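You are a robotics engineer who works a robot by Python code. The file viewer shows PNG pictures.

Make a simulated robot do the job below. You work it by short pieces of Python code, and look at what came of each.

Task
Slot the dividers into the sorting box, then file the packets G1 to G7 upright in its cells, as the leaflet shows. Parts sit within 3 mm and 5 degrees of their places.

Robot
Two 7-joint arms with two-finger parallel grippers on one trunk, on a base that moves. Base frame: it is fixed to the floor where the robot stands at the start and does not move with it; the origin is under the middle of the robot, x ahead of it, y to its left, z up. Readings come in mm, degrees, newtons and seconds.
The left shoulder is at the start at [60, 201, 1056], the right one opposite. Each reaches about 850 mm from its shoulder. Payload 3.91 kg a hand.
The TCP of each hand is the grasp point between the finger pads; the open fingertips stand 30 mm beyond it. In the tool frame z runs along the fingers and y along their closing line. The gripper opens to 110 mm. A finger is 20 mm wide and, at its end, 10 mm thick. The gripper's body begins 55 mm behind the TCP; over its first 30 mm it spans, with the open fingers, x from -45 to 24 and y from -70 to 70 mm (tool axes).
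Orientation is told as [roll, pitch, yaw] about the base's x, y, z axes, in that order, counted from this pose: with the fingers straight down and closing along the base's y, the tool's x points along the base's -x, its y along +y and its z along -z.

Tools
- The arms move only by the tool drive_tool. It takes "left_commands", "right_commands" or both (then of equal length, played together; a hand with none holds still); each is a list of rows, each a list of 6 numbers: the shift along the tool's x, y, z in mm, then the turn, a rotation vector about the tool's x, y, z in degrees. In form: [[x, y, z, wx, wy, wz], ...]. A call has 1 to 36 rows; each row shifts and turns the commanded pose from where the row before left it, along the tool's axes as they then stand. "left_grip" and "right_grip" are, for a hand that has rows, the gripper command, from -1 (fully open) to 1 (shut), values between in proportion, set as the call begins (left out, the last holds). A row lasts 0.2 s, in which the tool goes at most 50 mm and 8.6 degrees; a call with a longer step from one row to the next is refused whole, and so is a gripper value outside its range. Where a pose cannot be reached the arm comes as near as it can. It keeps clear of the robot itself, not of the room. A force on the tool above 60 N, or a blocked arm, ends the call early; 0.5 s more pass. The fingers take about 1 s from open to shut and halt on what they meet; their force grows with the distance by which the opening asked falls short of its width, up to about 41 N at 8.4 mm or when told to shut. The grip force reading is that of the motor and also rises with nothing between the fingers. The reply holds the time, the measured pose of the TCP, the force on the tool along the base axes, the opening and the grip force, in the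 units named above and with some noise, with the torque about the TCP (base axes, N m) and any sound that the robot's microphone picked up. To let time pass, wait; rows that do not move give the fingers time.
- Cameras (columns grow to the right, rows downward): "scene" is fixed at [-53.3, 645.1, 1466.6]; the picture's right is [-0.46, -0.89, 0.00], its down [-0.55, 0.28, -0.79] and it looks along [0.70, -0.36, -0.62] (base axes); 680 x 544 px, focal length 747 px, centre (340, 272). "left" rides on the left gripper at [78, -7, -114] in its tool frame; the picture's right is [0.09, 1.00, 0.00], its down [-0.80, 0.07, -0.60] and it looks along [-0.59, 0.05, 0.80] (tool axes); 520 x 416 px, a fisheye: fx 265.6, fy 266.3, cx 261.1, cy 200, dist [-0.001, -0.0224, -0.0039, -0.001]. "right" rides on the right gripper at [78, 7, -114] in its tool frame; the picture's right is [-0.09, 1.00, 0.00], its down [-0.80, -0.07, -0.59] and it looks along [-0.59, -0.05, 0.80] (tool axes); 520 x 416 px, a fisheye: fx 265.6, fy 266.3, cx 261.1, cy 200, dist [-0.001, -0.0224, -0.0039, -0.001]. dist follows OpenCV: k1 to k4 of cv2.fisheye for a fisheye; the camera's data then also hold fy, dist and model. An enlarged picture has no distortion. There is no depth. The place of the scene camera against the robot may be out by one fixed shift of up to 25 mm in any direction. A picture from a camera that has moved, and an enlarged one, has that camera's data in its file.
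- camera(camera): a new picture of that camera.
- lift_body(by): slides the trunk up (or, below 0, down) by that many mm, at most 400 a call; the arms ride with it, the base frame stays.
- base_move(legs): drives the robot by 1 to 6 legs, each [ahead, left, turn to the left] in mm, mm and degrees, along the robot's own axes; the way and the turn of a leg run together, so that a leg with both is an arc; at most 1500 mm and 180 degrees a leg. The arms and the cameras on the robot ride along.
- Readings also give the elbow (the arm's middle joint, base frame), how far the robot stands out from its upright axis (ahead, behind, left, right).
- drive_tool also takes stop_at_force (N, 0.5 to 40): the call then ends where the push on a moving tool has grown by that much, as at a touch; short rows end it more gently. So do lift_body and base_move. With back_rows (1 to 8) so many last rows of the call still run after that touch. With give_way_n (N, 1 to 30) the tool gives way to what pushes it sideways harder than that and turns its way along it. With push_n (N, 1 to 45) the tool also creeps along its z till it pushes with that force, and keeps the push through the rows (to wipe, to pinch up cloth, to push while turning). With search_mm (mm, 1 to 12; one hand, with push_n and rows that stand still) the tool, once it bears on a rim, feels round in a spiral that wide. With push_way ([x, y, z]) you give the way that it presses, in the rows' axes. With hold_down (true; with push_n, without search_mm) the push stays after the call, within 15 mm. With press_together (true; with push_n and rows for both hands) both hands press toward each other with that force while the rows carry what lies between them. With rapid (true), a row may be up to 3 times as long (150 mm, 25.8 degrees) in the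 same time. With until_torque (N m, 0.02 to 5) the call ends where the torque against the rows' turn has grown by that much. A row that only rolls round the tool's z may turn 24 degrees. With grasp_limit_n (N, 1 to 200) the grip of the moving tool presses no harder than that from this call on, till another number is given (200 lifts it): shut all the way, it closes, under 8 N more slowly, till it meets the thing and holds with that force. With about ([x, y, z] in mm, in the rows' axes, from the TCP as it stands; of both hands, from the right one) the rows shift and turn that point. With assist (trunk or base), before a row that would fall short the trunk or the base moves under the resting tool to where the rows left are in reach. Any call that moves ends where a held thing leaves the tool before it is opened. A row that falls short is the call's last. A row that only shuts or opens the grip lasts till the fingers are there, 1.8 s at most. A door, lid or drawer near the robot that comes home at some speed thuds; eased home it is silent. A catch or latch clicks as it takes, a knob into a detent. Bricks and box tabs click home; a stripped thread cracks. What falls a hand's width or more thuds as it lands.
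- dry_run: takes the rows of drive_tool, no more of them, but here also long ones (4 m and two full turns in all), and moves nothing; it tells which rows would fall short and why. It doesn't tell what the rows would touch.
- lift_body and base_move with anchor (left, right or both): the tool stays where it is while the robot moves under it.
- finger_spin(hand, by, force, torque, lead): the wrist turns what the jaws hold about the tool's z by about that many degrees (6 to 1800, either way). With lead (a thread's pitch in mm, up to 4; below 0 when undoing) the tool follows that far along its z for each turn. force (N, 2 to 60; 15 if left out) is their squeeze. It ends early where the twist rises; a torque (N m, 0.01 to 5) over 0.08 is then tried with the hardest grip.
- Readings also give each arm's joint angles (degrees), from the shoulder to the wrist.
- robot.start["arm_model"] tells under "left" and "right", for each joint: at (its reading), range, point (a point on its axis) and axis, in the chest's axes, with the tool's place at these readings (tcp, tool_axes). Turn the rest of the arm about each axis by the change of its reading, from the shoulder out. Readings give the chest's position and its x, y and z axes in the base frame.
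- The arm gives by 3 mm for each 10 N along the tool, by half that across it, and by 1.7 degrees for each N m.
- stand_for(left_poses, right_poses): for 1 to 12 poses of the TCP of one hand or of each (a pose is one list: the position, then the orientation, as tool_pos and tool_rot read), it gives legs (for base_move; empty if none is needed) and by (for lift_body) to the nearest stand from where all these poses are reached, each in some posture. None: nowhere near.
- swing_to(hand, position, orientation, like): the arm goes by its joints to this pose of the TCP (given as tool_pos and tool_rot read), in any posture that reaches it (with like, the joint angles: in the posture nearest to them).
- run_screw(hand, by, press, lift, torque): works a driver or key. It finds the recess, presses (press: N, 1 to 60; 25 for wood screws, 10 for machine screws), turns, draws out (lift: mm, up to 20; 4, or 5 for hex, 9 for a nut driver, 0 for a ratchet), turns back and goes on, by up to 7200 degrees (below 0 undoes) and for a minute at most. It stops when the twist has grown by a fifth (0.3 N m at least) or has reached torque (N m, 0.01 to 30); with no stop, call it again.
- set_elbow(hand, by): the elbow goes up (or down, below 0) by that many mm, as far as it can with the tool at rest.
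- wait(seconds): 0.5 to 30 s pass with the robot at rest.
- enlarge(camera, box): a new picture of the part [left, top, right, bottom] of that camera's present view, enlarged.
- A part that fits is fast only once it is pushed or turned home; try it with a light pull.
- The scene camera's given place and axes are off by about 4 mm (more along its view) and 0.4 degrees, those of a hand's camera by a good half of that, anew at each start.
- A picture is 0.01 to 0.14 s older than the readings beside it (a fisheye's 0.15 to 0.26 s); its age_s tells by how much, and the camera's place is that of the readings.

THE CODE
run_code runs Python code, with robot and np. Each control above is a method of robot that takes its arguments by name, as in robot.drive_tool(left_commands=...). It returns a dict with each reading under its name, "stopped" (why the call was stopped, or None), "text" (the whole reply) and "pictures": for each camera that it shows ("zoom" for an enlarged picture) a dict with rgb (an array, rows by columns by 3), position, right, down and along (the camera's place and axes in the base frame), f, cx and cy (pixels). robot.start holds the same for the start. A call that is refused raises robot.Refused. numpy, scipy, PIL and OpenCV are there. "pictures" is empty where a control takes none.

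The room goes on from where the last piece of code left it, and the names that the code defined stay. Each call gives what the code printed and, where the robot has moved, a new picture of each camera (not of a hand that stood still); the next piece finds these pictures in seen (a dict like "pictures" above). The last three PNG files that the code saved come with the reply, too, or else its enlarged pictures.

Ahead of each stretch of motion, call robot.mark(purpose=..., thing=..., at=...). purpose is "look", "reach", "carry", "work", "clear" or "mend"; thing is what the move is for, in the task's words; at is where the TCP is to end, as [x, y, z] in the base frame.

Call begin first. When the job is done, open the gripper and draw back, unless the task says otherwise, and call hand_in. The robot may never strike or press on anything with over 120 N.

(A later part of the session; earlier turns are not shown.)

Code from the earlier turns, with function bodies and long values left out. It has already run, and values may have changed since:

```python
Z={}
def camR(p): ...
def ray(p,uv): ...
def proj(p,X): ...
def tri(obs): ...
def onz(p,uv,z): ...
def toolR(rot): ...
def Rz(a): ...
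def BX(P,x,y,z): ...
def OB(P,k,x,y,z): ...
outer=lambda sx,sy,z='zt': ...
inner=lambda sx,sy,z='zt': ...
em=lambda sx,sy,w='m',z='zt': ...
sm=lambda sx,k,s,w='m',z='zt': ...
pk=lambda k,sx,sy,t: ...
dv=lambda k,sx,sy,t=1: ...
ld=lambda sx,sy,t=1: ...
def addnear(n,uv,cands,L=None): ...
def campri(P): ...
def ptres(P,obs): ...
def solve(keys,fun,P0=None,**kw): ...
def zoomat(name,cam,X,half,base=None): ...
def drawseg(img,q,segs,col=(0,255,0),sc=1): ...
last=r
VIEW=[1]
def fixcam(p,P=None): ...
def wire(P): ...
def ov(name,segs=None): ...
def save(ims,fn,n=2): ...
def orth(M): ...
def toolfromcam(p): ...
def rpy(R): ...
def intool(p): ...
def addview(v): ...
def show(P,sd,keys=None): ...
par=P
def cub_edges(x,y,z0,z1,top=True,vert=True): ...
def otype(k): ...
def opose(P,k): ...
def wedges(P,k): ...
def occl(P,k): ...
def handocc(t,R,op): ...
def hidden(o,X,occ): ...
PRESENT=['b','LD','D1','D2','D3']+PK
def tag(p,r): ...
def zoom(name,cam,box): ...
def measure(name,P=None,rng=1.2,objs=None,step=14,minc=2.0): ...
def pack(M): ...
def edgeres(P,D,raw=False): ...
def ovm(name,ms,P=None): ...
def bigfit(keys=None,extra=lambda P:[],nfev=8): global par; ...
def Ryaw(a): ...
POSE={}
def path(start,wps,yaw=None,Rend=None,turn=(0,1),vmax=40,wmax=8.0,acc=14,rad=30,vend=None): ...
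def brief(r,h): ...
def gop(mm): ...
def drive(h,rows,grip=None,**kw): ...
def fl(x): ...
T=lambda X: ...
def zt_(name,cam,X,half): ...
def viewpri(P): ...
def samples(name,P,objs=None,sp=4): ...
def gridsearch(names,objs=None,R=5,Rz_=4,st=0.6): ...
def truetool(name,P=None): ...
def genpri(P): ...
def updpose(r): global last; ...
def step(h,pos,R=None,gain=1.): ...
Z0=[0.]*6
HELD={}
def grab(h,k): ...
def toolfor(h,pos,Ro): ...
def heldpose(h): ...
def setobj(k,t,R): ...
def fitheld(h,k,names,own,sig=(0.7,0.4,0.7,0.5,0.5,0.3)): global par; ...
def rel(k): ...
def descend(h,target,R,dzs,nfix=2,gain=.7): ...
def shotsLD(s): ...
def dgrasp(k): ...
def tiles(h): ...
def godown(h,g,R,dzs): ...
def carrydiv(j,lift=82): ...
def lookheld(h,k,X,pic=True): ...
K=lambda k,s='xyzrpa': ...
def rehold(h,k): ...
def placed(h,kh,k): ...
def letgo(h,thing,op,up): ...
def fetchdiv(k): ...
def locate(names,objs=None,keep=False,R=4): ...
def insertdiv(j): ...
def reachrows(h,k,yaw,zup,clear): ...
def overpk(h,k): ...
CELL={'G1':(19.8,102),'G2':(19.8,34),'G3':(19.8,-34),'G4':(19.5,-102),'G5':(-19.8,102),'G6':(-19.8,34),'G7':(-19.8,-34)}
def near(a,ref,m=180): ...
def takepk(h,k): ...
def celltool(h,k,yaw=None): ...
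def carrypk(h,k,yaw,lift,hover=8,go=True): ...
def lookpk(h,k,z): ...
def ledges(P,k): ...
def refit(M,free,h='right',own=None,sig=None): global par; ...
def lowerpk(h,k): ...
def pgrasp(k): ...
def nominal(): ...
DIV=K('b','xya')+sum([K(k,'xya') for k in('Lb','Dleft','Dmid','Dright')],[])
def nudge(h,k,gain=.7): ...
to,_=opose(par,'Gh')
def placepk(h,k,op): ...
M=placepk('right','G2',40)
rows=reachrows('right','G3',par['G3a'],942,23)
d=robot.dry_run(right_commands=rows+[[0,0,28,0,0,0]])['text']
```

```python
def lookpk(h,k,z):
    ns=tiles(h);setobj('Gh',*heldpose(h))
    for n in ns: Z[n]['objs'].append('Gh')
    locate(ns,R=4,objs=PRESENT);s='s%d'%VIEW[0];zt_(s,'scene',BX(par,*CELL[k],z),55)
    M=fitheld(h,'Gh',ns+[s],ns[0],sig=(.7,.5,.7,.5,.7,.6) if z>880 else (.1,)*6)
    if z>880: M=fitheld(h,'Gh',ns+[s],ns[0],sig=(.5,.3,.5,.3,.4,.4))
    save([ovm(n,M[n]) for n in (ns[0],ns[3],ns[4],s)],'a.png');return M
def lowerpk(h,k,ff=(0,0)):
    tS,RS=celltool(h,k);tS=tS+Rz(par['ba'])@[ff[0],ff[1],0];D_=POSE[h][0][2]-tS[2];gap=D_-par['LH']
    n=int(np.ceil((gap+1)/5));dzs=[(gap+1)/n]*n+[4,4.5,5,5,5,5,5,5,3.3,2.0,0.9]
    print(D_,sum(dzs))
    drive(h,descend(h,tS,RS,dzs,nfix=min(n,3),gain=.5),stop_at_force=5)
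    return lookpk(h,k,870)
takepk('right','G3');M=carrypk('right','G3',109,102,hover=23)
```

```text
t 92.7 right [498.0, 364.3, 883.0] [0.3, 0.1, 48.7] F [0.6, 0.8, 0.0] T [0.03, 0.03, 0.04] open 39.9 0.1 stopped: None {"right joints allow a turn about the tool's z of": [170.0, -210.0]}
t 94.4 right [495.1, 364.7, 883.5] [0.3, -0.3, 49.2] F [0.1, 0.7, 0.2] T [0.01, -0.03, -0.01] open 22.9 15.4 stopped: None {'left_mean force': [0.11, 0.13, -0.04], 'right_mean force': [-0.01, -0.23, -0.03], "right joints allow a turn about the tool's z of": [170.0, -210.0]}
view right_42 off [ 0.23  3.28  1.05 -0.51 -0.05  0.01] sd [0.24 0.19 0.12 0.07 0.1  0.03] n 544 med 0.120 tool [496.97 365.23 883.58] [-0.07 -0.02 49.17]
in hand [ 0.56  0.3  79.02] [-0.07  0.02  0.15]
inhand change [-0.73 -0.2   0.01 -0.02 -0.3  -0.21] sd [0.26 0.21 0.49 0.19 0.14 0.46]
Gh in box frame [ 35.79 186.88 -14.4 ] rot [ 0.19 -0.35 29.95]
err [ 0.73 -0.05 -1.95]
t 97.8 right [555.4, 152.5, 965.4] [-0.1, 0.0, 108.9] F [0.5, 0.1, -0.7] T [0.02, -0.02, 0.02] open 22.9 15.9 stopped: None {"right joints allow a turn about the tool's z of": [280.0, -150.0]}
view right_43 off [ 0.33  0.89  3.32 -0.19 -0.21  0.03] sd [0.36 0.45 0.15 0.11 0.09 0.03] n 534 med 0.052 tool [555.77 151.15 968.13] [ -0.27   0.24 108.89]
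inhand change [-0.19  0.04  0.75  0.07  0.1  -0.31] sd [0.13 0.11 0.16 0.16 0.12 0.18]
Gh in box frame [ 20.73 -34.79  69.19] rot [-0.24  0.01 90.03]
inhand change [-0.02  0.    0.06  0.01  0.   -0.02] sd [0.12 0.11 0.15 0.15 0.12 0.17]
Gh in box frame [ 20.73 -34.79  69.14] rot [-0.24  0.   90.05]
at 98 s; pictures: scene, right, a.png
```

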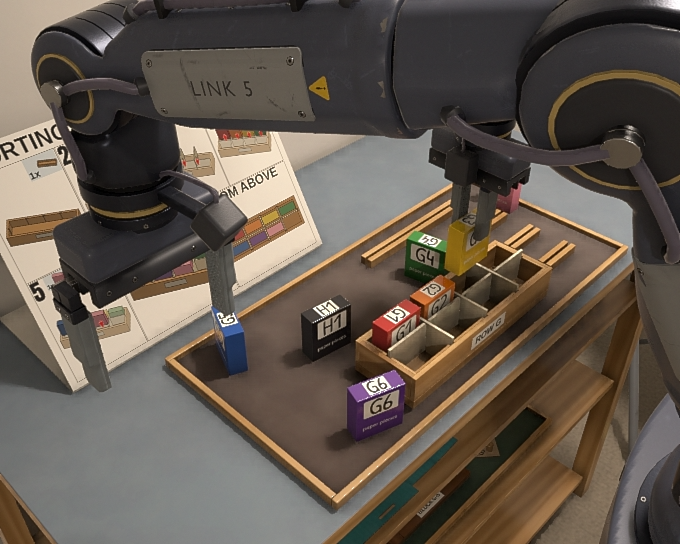

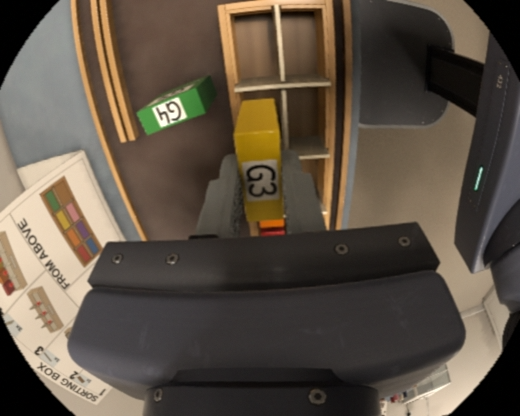

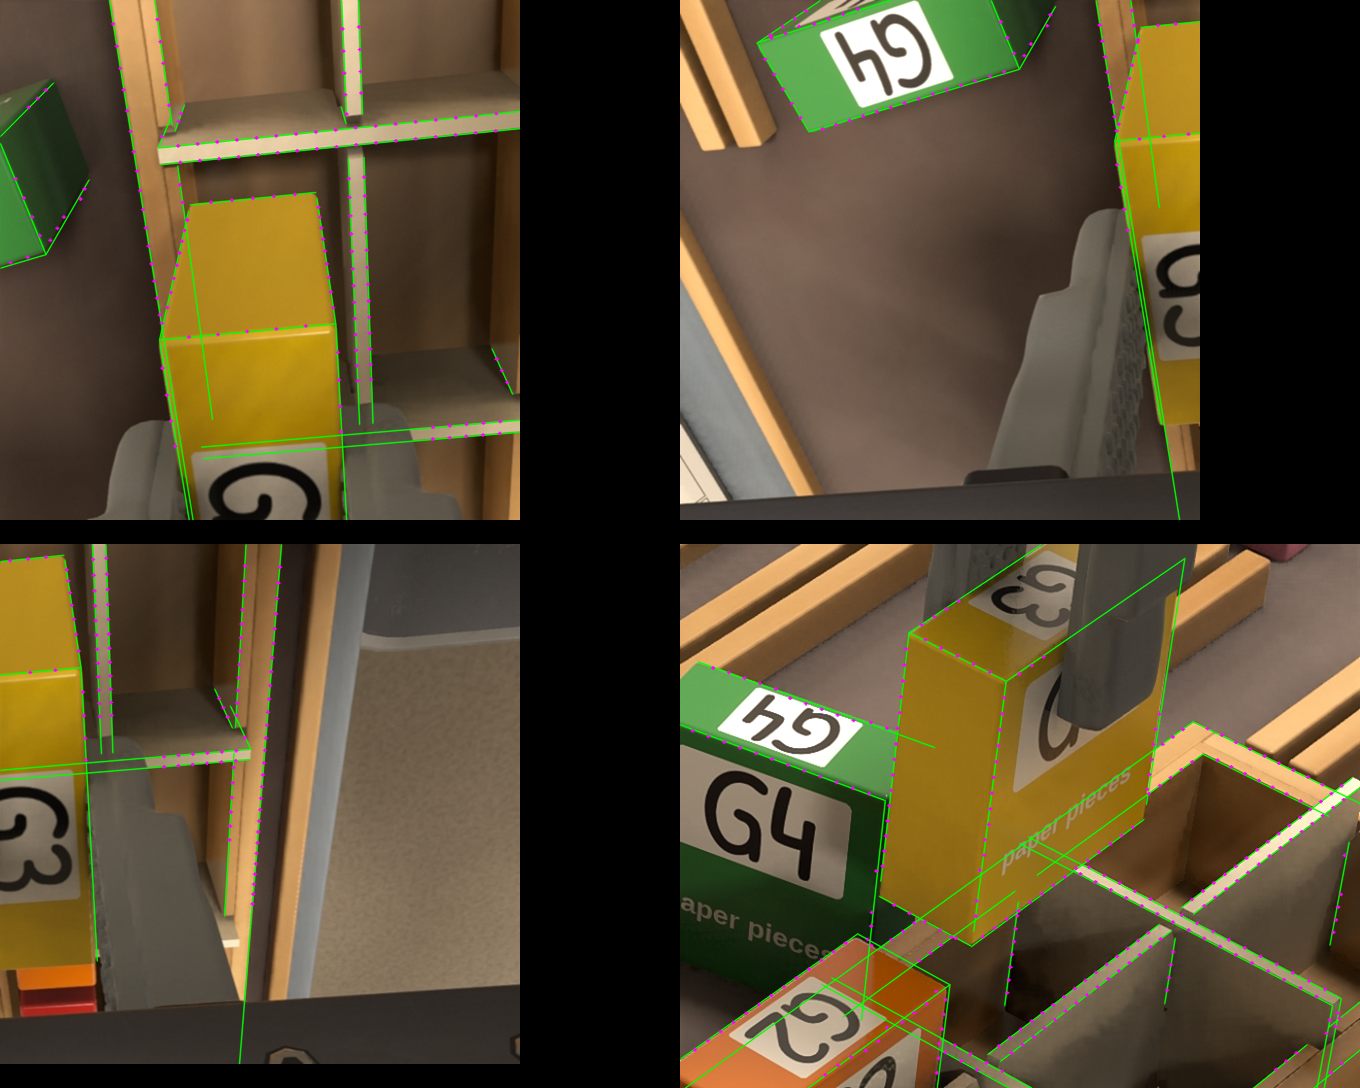

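```python
NOM={k:(np.sign(v[0])*19.5,v[1]) for k,v in CELL.items()}
def sits(k,tol=1.9):
    to,Ro=opose(par,'Gh');c=to+Ro@[0,0,33];e=T(c-BX(par,*NOM[k],par['zf']+33));print('seat err',e);return np.hypot(*e[:2])<tol and abs(e[2])<1.3
M=lowerpk('right','G3',ff=(0,.6));assert sits('G3')
M=placepk('right','G3',40)
robot.mark(purpose='reach',thing='packet G4',at=fl(pgrasp('G4')))
r=drive('right',reachrows('right','G4',par['G4a'],938,23))
overpk('right','G4')
```

```text
69.14429117294583 69.39697174111402
t 101.3 right [552.9, 153.5, 897.6] [-0.2, 0.1, 109.3] F [-1.1, 0.1, 1.5] T [0.08, 0.08, 0.02] open 22.9 15.4 stopped: None {"right joints allow a turn about the tool's z of": [280.0, -150.0]}
view right_44 off [ 1.33  0.37  0.31 -0.2  -0.27 -0.04] sd [0.2  0.26 0.1  0.09 0.07 0.03] n 515 med 0.050 tool [554.32 152.65 897.26] [ -0.32   0.29 109.24]
inhand change [-0.02 -0.02 -0.13 -0.03 -0.03  0.04] sd [0.09 0.1  0.12 0.1  0.1  0.09]
Gh in box frame [ 19.94 -32.86  -1.47] rot [-0.26 -0.03 90.36]
seat err [ 0.29  1.12 -1.47]
Traceback (most recent call last):
  File "code45", line 5, in <module>
    M=lowerpk('right','G3',ff=(0,.6));assert sits('G3')
                                             ~~~~^^^^^^
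AssertionError
at 101 s; pictures: scene, right, a.png
```

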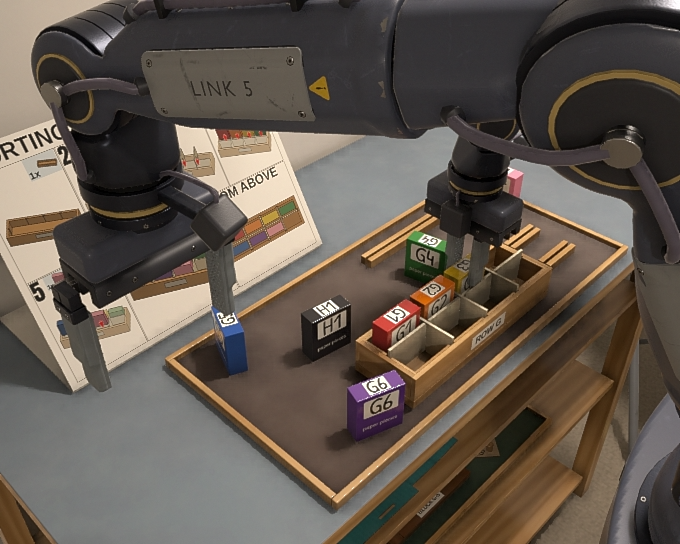

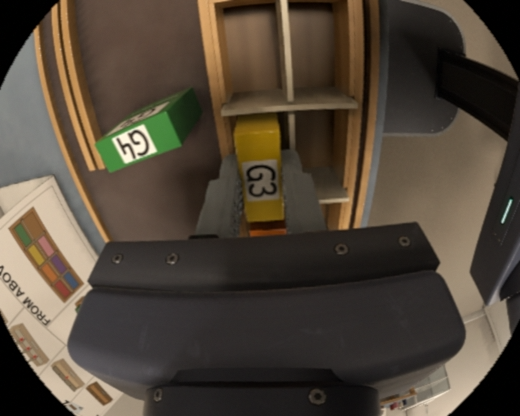

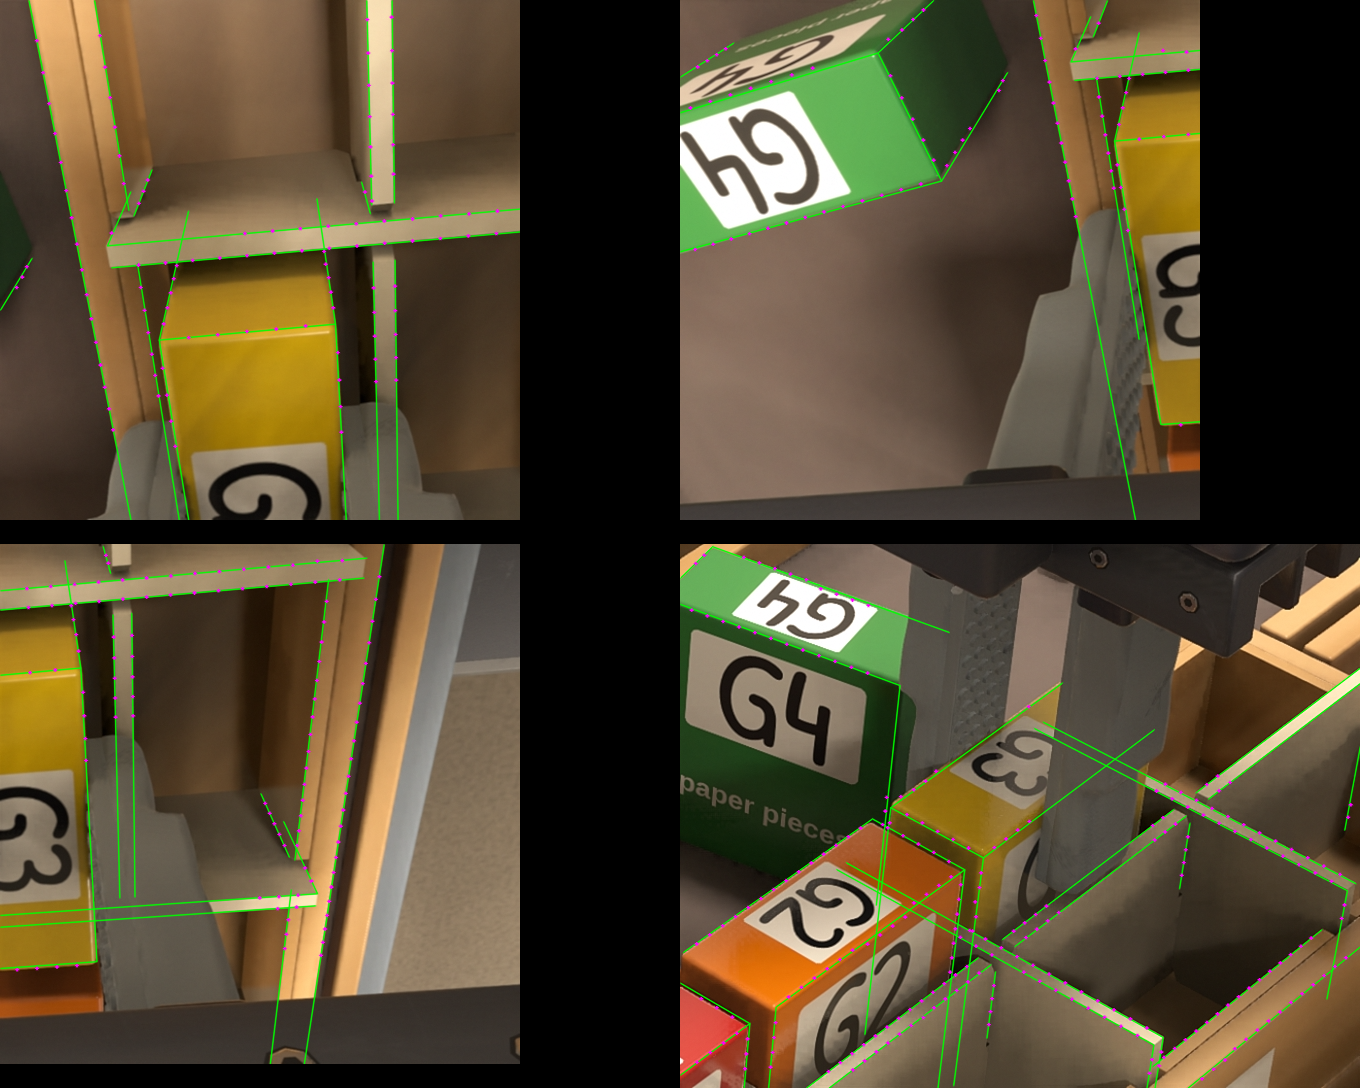

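```python
par['zf']-=.6;par['DH']+=.6;par['LH']+=.6
for k in('Lb','Dleft','Dmid','Dright','G1b','G2b'): par[k+'z']=par['zf']
def sits(k,tol=1.9):
    to,Ro=opose(par,'Gh');c=to+Ro@[0,0,33];e=T(c-BX(par,*NOM[k],par['zf']+33));print('seat err',e);return np.hypot(*e[:2])<tol and -2<e[2]<1.2
M=placepk('right','G3',40)
robot.mark(purpose='reach',thing='packet G4',at=fl(pgrasp('G4')))
r=drive('right',reachrows('right','G4',par['G4a'],938,23))
overpk('right','G4')
```

```text
t 102.1 right [554.3, 152.0, 896.1] [-0.1, 0.0, 109.3] F [-0.8, -0.2, 0.6] T [0.0, -0.04, 0.0] open 39.7 0.0 stopped: None {'left_mean force': [-0.13, 0.19, 0.2], 'right_mean force': [-0.06, 0.09, 0.59], "right joints allow a turn about the tool's z of": [280.0, -150.0]}
view right_45 off [ 1.18  0.46  0.57 -0.11 -0.22 -0.12] sd [0.2  0.21 0.09 0.08 0.07 0.03] n 598 med 0.058 tool [554.76 152.93 896.41] [ -0.13   0.28 109.29]
med 0.053 G3by-0.31
G3b in box frame [ 19.63 -33.2    0.  ] rot [ 0.    0.   90.38]
t 105.5 right [634.0, 153.2, 912.3] [0.3, 0.3, 29.6] F [0.2, 0.2, -0.5] T [-0.02, -0.02, 0.03] open 39.7 0.0 stopped: None {"right joints allow a turn about the tool's z of": [200.0, -210.0]}
view right_46 off [ 0.62  0.89  2.9   0.08 -0.25 -0.18] sd [0.18 0.13 0.07 0.04 0.06 0.01] n 853 med 0.070 tool [635.45 152.87 915.06] [ 0.25  0.08 29.43]
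med 0.059 G4x+0.64 G4a+0.50
err [-1.59 -0.31 29.38]
at 105 s; pictures: scene, right, a.png
```

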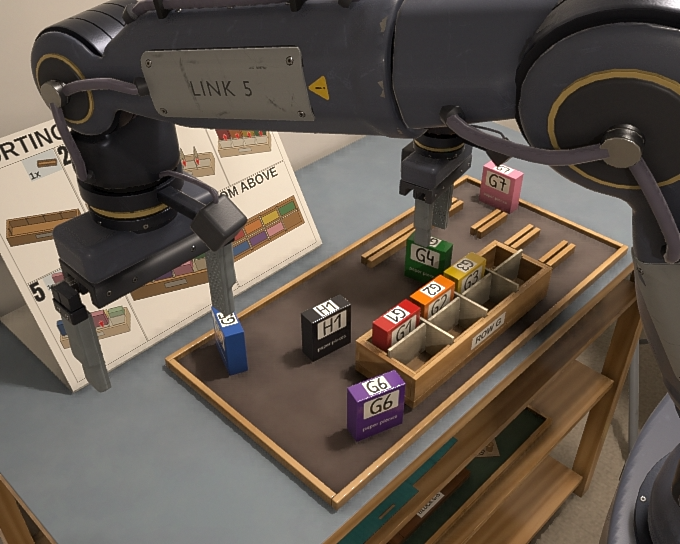

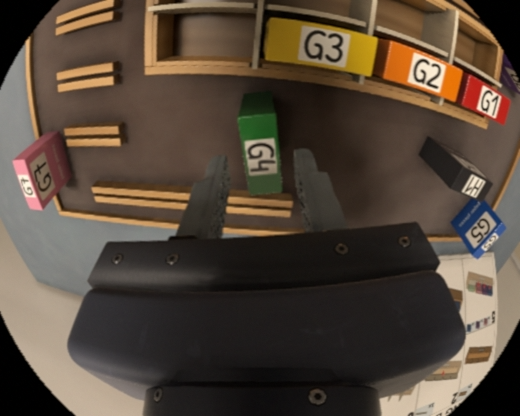

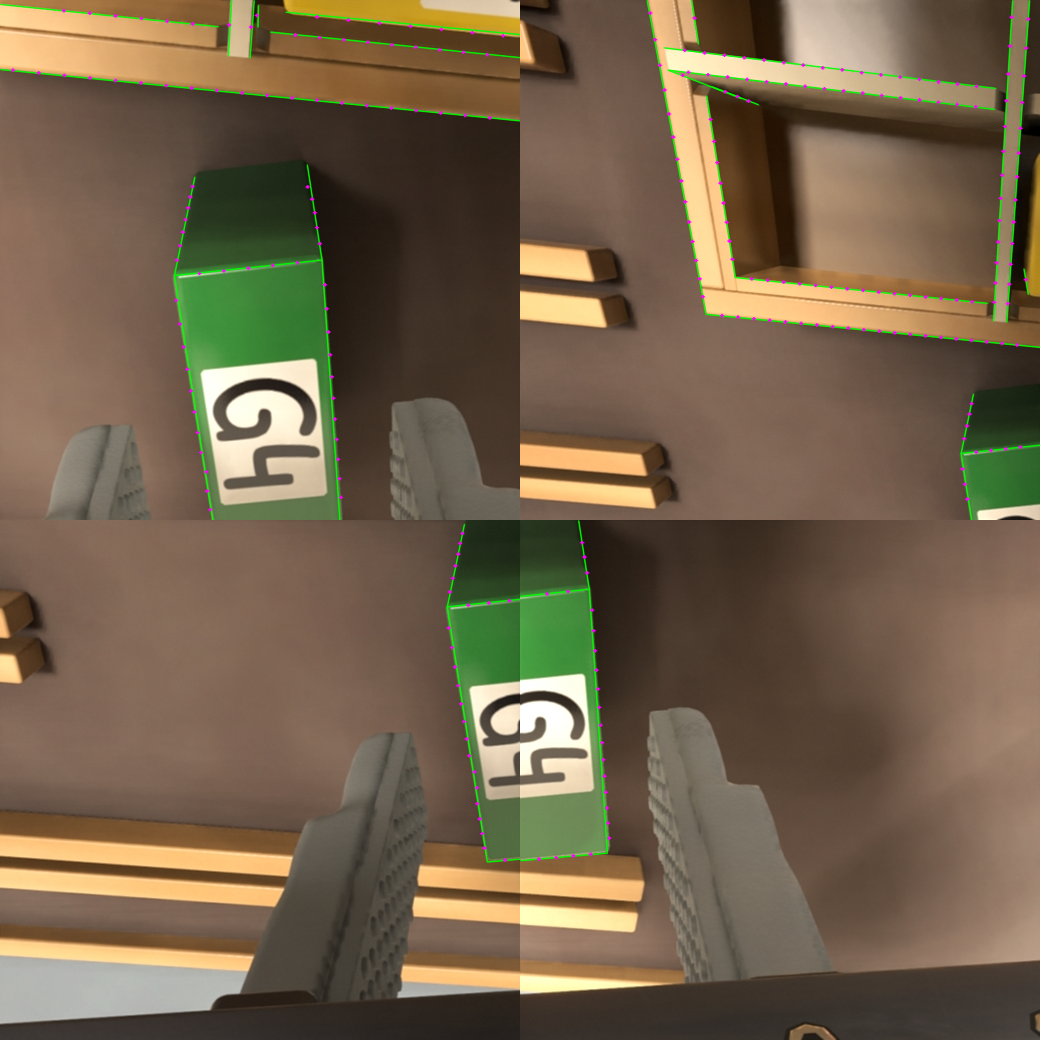

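```python
def hoverok(k,tol=3.5):
    to,Ro=opose(par,'Gh');e=T(to-BX(par,*CELL[k],par['zf']));return np.hypot(*e[:2])<tol and max(abs(par['Ghr']),abs(par['Ghp']),abs(near(par['Gha']-par['ba']-90,0)))<2 and last['stopped'] is None
takepk('right','G4');M=carrypk('right','G4',109,100,hover=23);assert hoverok('G4')
import shutil;shutil.copy('a.png','b.png')
M=lowerpk('right','G4',ff=(0,.3));print(sits('G4'))
```

```text
t 106.6 right [635.7, 152.8, 882.7] [-0.2, 0.0, 30.1] F [-1.1, -0.1, 0.0] T [-0.02, -0.01, -0.01] open 39.7 0.1 stopped: None {"right joints allow a turn about the tool's z of": [200.0, -210.0]}
t 108.0 right [635.4, 152.9, 882.9] [-0.2, 0.0, 30.1] F [-0.1, -0.3, -0.1] T [0.0, 0.01, -0.01] open 23.0 16.0 stopped: None {'left_mean force': [0.02, 0.17, 0.02], 'right_mean force': [-0.04, -0.13, 0.07], "right joints allow a turn about the tool's z of": [200.0, -210.0]}
view right_48 off [-1.46  0.4  -0.31  0.1  -0.31 -0.2 ] sd [0.15 0.1  0.06 0.04 0.06 0.01] n 741 med 0.060 tool [636.17 153.46 883.8 ] [-0.26 -0.28 30.02]
in hand [-0.33  0.17 79.24] [-0.26  0.28 -0.23]
inhand change [ 0.25  0.09 -0.12 -0.04  0.21  0.1 ] sd [0.23 0.25 0.49 0.2  0.14 0.46]
Gh in box frame [ 97.55 -59.09 -13.88] rot [ 0.04  0.26 10.93]
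err [-0.71  0.08 -1.94]
t 111.6 right [578.8, 87.2, 965.8] [0.1, -0.6, 109.2] F [0.6, -0.8, -0.4] T [0.01, -0.01, -0.02] open 22.9 14.9 stopped: None {"right joints allow a turn about the tool's z of": [290.0, -140.0]}
view right_49 off [ 1.04 -0.46  2.92  0.11 -0.17 -0.11] sd [0.52 0.66 0.3  0.17 0.13 0.06] n 269 med 0.072 tool [579.7   86.05 968.79] [ -0.08  -0.7  109.13]
inhand change [ 0.09  0.27  0.12  0.11  0.42 -0.66] sd [0.13 0.11 0.17 0.17 0.14 0.19]
Gh in box frame [  21.17 -103.2    70.99] rot [ 0.09  0.18 90.72]
inhand change [ 0.01  0.03  0.   -0.    0.01 -0.07] sd [0.12 0.11 0.17 0.16 0.14 0.18]
Gh in box frame [  21.15 -103.2    70.99] rot [ 0.11  0.2  90.78]
70.99190910757727 70.64458967574545
t 115.3 right [575.0, 85.7, 897.3] [0.0, -0.7, 108.9] F [-0.4, 0.4, 3.3] T [-0.11, -0.04, 0.03] open 22.9 15.3 stopped: None {"right joints allow a turn about the tool's z of": [290.0, -140.0]}
view right_50 off [ 1.26 -0.46 -0.2  -0.17 -0.25 -0.19] sd [0.29 0.4  0.2  0.15 0.1  0.05] n 233 med 0.057 tool [576.85  86.98 897.38] [ -0.2   -0.55 108.75]
inhand change [ 0.02 -0.03 -0.05 -0.02 -0.01 -0.01] sd [0.1  0.12 0.15 0.12 0.13 0.1 ]
Gh in box frame [  18.96 -101.56   -0.28] rot [ 0.03  0.24 90.41]
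seat err [-0.53  0.58 -0.28]
True
at 115 s; pictures: scene, right, b.png, a.png
```

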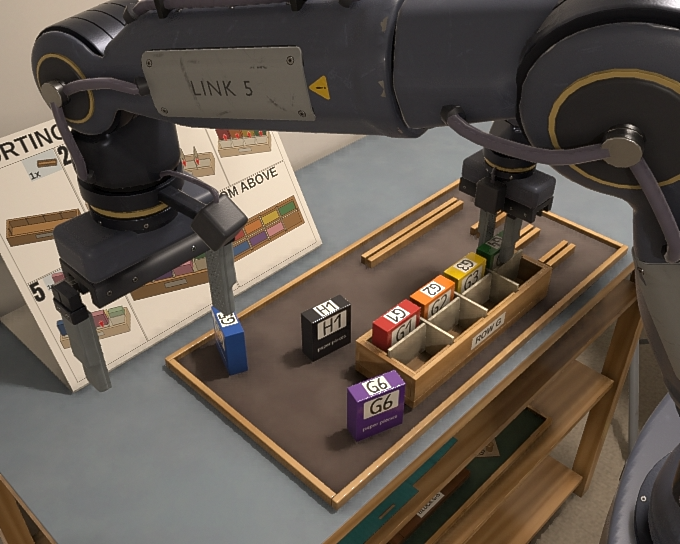

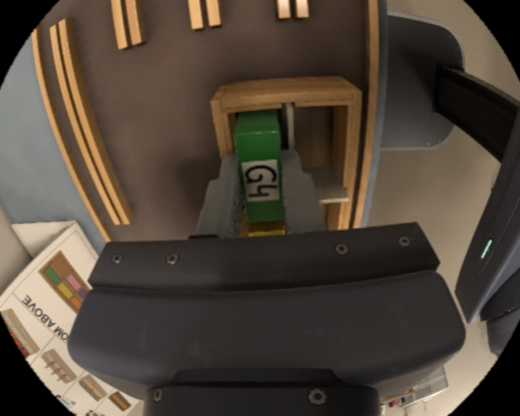

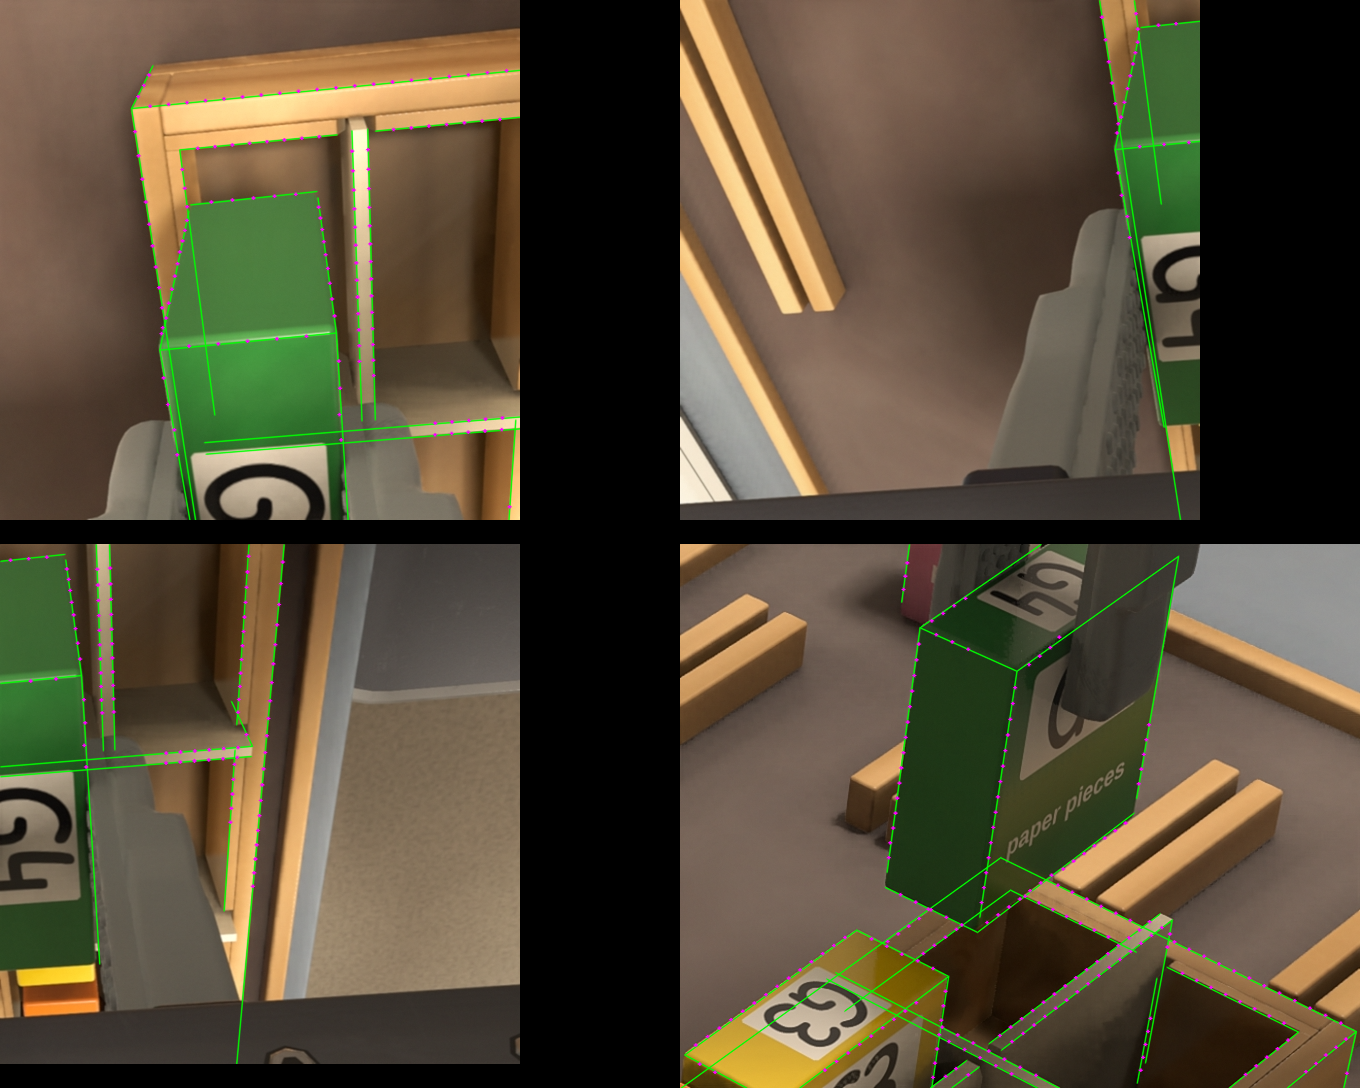

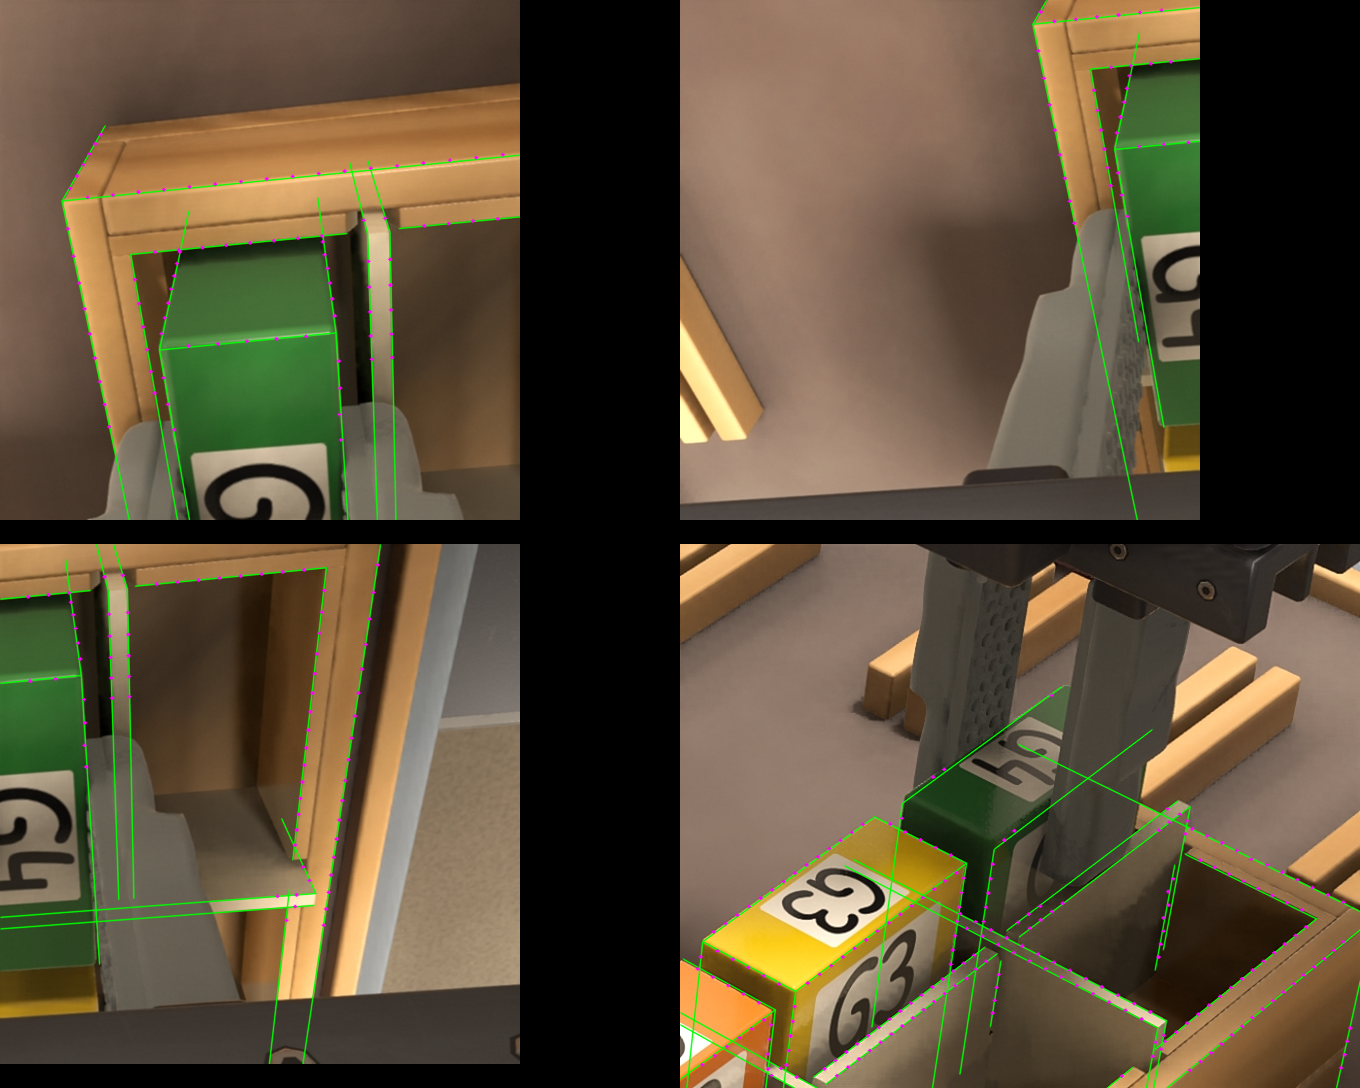

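```python
M=placepk('right','G4',40)
rR=reachrows('right','G7',par['G7a'],938,23)
g=pgrasp('G5');rL=path(POSE['left'],[g+[0,0,85],g+[0,0,29]],yaw=par['G5a'],turn=(0,.92),vmax=26,acc=9,rad=45)
print(len(rR),len(rL));n=max(len(rR),len(rL));rR+=[Z0]*(n-len(rR));rL+=[Z0]*(n-len(rL))
d=robot.dry_run(left_commands=rL+[[0,0,29,0,0,0]],right_commands=rR+[[0,0,27,0,0,0]])['text'];print(d);assert d.startswith('every')
def drive2(rL,rR,**kw):
    r=robot.drive_tool(left_commands=rL,right_commands=rR,**kw);updpose(r);brief(r,'left');brief(r,'right');return r
robot.mark(purpose='reach',thing='packet G5 (left hand), packet G7 (right hand)',at=fl(g))
r=drive2(rL,rR,left_grip=gop(40))
overpk('left','G5')
```

```text
t 116.1 right [576.5, 86.3, 896.3] [0.1, -0.6, 108.9] F [0.4, -1.0, -0.4] T [-0.02, 0.0, -0.03] open 40.0 0.2 stopped: None {'left_mean force': [0.02, 0.13, 0.23], 'right_mean force': [-0.53, 0.26, 0.73], "right joints allow a turn about the tool's z of": [290.0, -140.0]}
view right_51 off [ 0.89  0.23  0.75  0.17 -0.32 -0.08] sd [0.26 0.28 0.18 0.11 0.09 0.05] n 360 med 0.078 tool [577.12  86.91 896.7 ] [ -0.22  -0.67 108.77]
med 0.083 by-0.32 Lby-0.21 Drighty-0.38 Drighta-0.30
G4b in box frame [  19.16 -100.96    0.  ] rot [ 0.    0.   90.27]
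16 15
every row is in reach
t 120.3 left [608.7, 456.6, 915.4] [0.3, 0.1, -3.1] F [-0.2, 1.1, -0.1] T [0.01, 0.0, 0.01] open 40.4 0.0 stopped: None {"left joints allow a turn about the tool's z of": [170.0, -220.0], "right joints allow a turn about the tool's z of": [210.0, -190.0]}
t 120.3 right [746.5, -52.9, 911.0] [0.3, 0.1, 20.6] F [0.3, -0.3, -0.6] T [-0.01, 0.03, 0.02] open 40.0 0.0 stopped: None {"left joints allow a turn about the tool's z of": [170.0, -220.0], "right joints allow a turn about the tool's z of": [210.0, -190.0]}
view left_52 off [ 1.96  0.38 -0.38  0.01  0.15 -0.04] sd [0.4  0.33 0.26 0.1  0.13 0.04] n 259 med 0.112 tool [610.12 457.   914.9 ] [ 0.37  0.12 -3.17]
med 0.106 G5y-0.37
err [ 0.7   0.57 28.89]
at 120 s; pictures: scene, right, left, a.png
```

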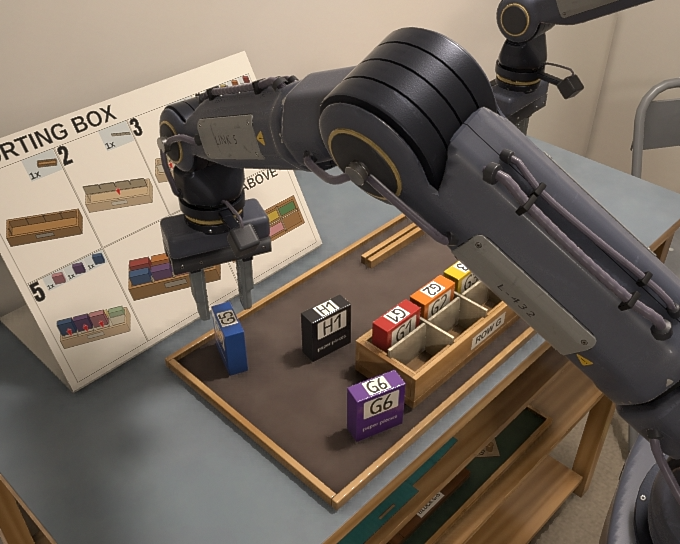

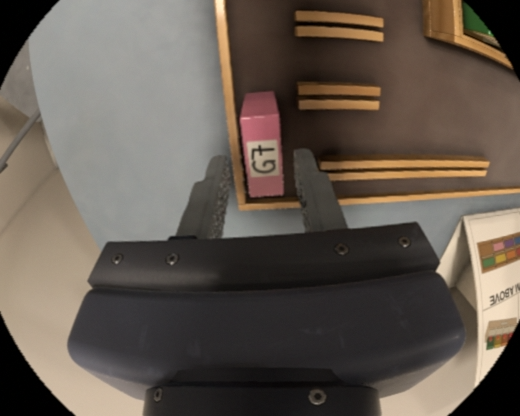

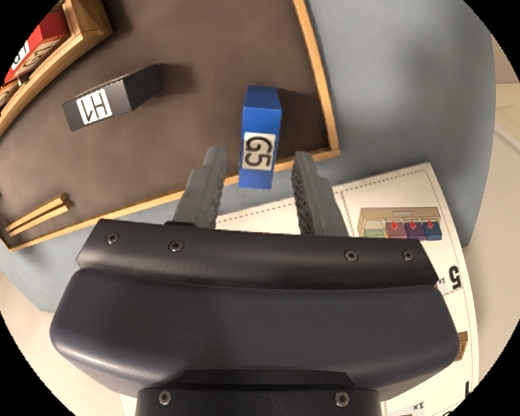

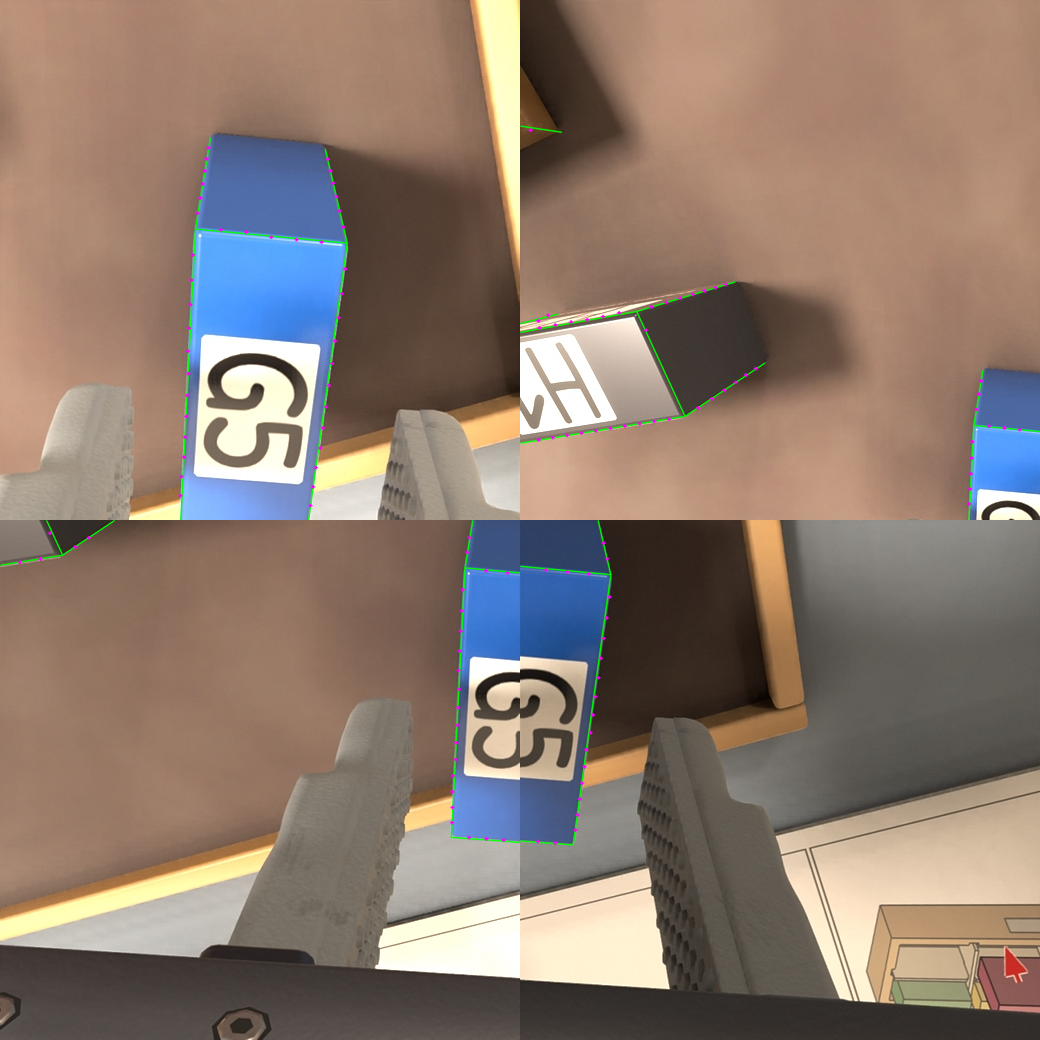

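```python
def pgrasp(k): return OB(par,k,0,0,par['PH']+16.5)
takepk('left','G5')
d=robot.dry_run(left_commands=carrypk('left','G5',-71,102,hover=25,go=False)+[[0,0,72,0,0,0]])['text'];print(d);assert d.startswith('every')
M=carrypk('left','G5',-71,102,hover=25)
```

```text
t 121.6 left [606.2, 455.5, 888.3] [0.0, 0.3, -3.6] F [-0.6, -0.8, -0.8] T [-0.01, -0.01, 0.01] open 40.4 0.1 stopped: None {"left joints allow a turn about the tool's z of": [170.0, -220.0]}
t 123.3 left [606.7, 455.2, 888.2] [0.1, 0.0, -3.6] F [0.9, 0.0, -0.6] T [-0.02, 0.01, 0.01] open 22.7 14.7 stopped: None {'left_mean force': [-0.12, 0.04, 0.08], 'right_mean force': [0.03, 0.03, 0.0], "left joints allow a turn about the tool's z of": [170.0, -220.0]}
view left_54 off [ 0.82  0.65 -0.95 -0.1   0.13 -0.01] sd [0.42 0.32 0.26 0.11 0.15 0.05] n 210 med 0.106 tool [608.01 455.95 888.19] [-0.03  0.05 -3.7 ]
in hand [-1.82  0.09 83.62] [-0.03 -0.05 -0.26]
inhand change [ 0.31 -0.11  0.04 -0.13  0.2   0.46] sd [0.31 0.46 0.65 0.22 0.19 0.5 ]
Gh in box frame [171.64 235.15 -13.82] rot [  0.27   0.12 -23.2 ]
err [-1.69  0.22  1.66]
every row is in reach
t 126.7 left [472.3, 269.0, 974.3] [-0.3, -0.2, -70.2] F [0.9, -0.3, -0.7] T [0.0, -0.02, 0.02] open 22.7 15.1 stopped: None {"left joints allow a turn about the tool's z of": [150.0, -300.0]}
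view left_55 off [ 2.39  0.01  0.58  0.18 -0.21  0.17] sd [0.45 0.54 0.24 0.13 0.11 0.04] n 417 med 0.114 tool [473.92 267.98 975.48] [ -0.07  -0.16 -70.09]
inhand change [-0.46  0.39  1.06 -0.11  0.48 -0.69] sd [0.18 0.13 0.26 0.15 0.16 0.23]
Gh in box frame [-17.97 100.75  72.24] rot [  0.04   0.27 -88.89]
inhand change [-0.04  0.12  0.27 -0.01  0.35 -0.19] sd [0.16 0.13 0.24 0.14 0.16 0.2 ]
Gh in box frame [-17.84 100.75  72.  ] rot [  0.03   0.56 -88.71]
at 127 s; pictures: scene, left, a.png
```

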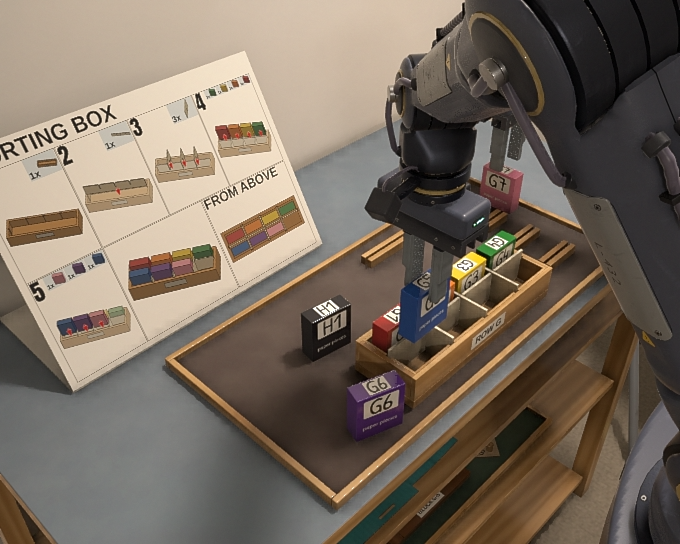

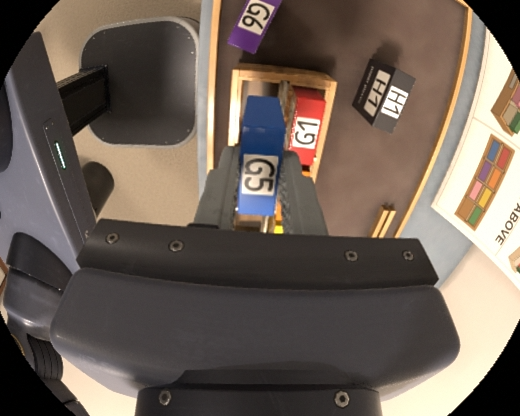

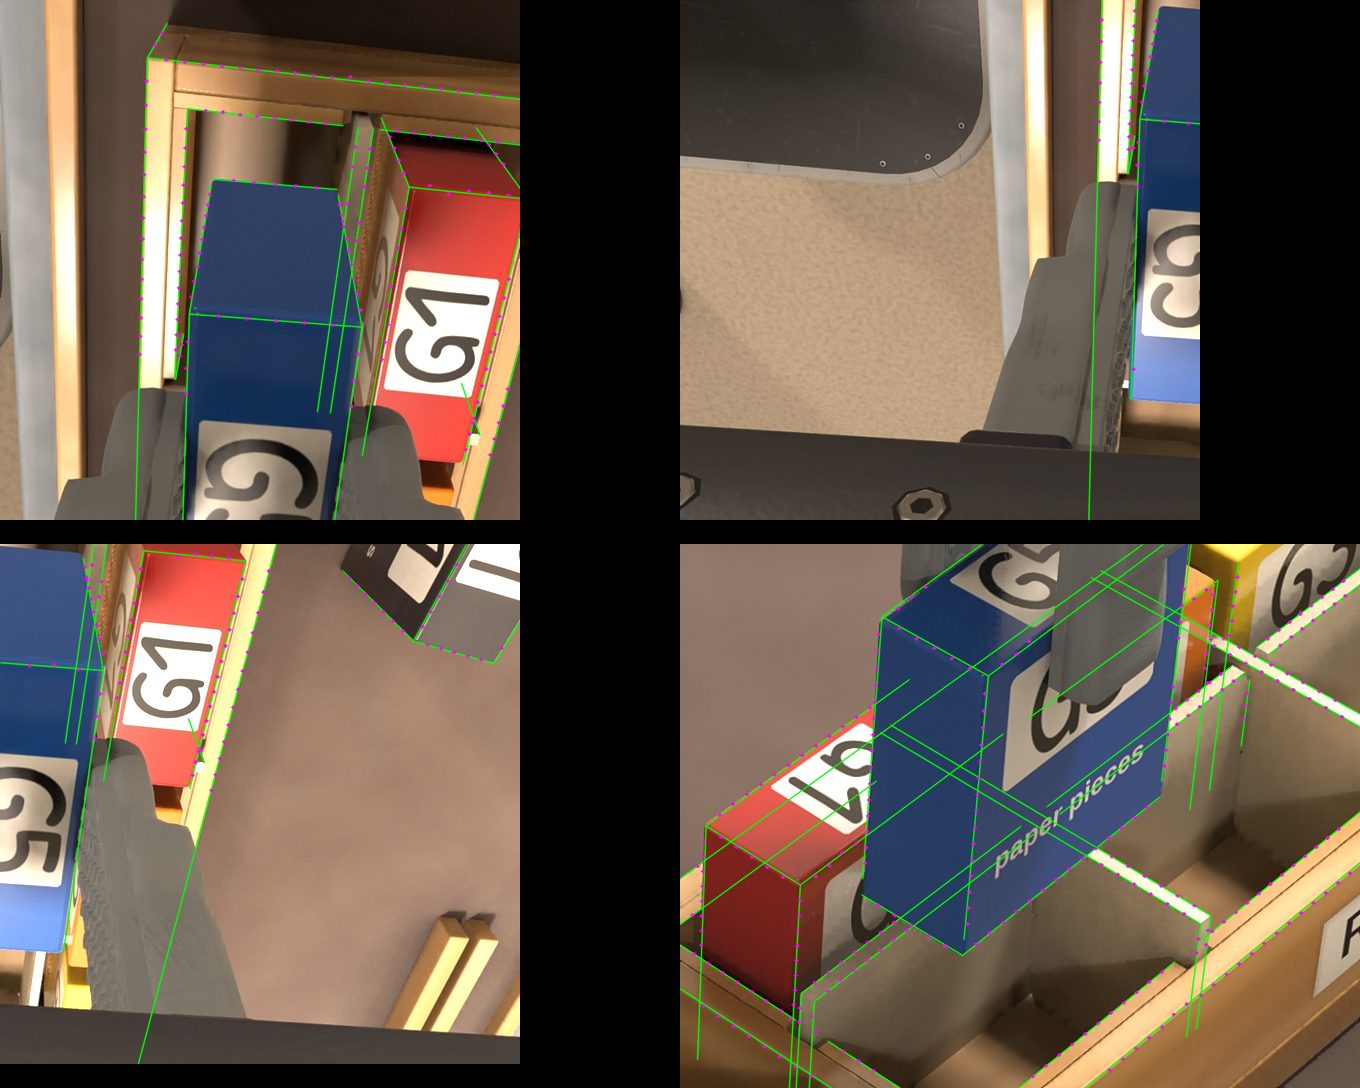

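```python
zoom('leaf3','scene',[0,45,330,400]);save([Z['leaf3']['rgb']],'b.png')
M=lowerpk('left','G5');print(sits('G5'))
```

```text
72.02818895250175 71.68086952066993
t 130.9 left [470.3, 268.6, 903.6] [-0.1, -0.5, -71.2] F [0.3, -1.1, -0.6] T [0.03, -0.04, 0.01] open 22.7 14.6 stopped: stopped in row 17 (left hand): the force on the tool changed by as much as was asked; the commanded pose now lies on the row's line, as far along as the tool got {"left joints allow a turn about the tool's z of": [140.0, -300.0], 'stopped in row 17 (left hand)': "the force on the tool changed by as much as was asked; the commanded pose now lies on the row's line, as far along as the tool got"}
view left_56 off [ 1.19  1.01 -0.46  0.22 -0.19  0.21] sd [0.27 0.32 0.18 0.11 0.09 0.05] n 378 med 0.091 tool [471.48 269.23 901.94] [  0.07  -0.36 -71.07]
inhand change [ 0.01  0.08 -0.09  0.08  0.05  0.01] sd [0.1  0.11 0.16 0.1  0.12 0.1 ]
Gh in box frame [-19.67 102.26  -1.3 ] rot [  0.17   0.61 -89.67]
seat err [-0.26 -0.1  -1.3 ]
True
at 131 s; pictures: scene, left, b.png, a.png
```

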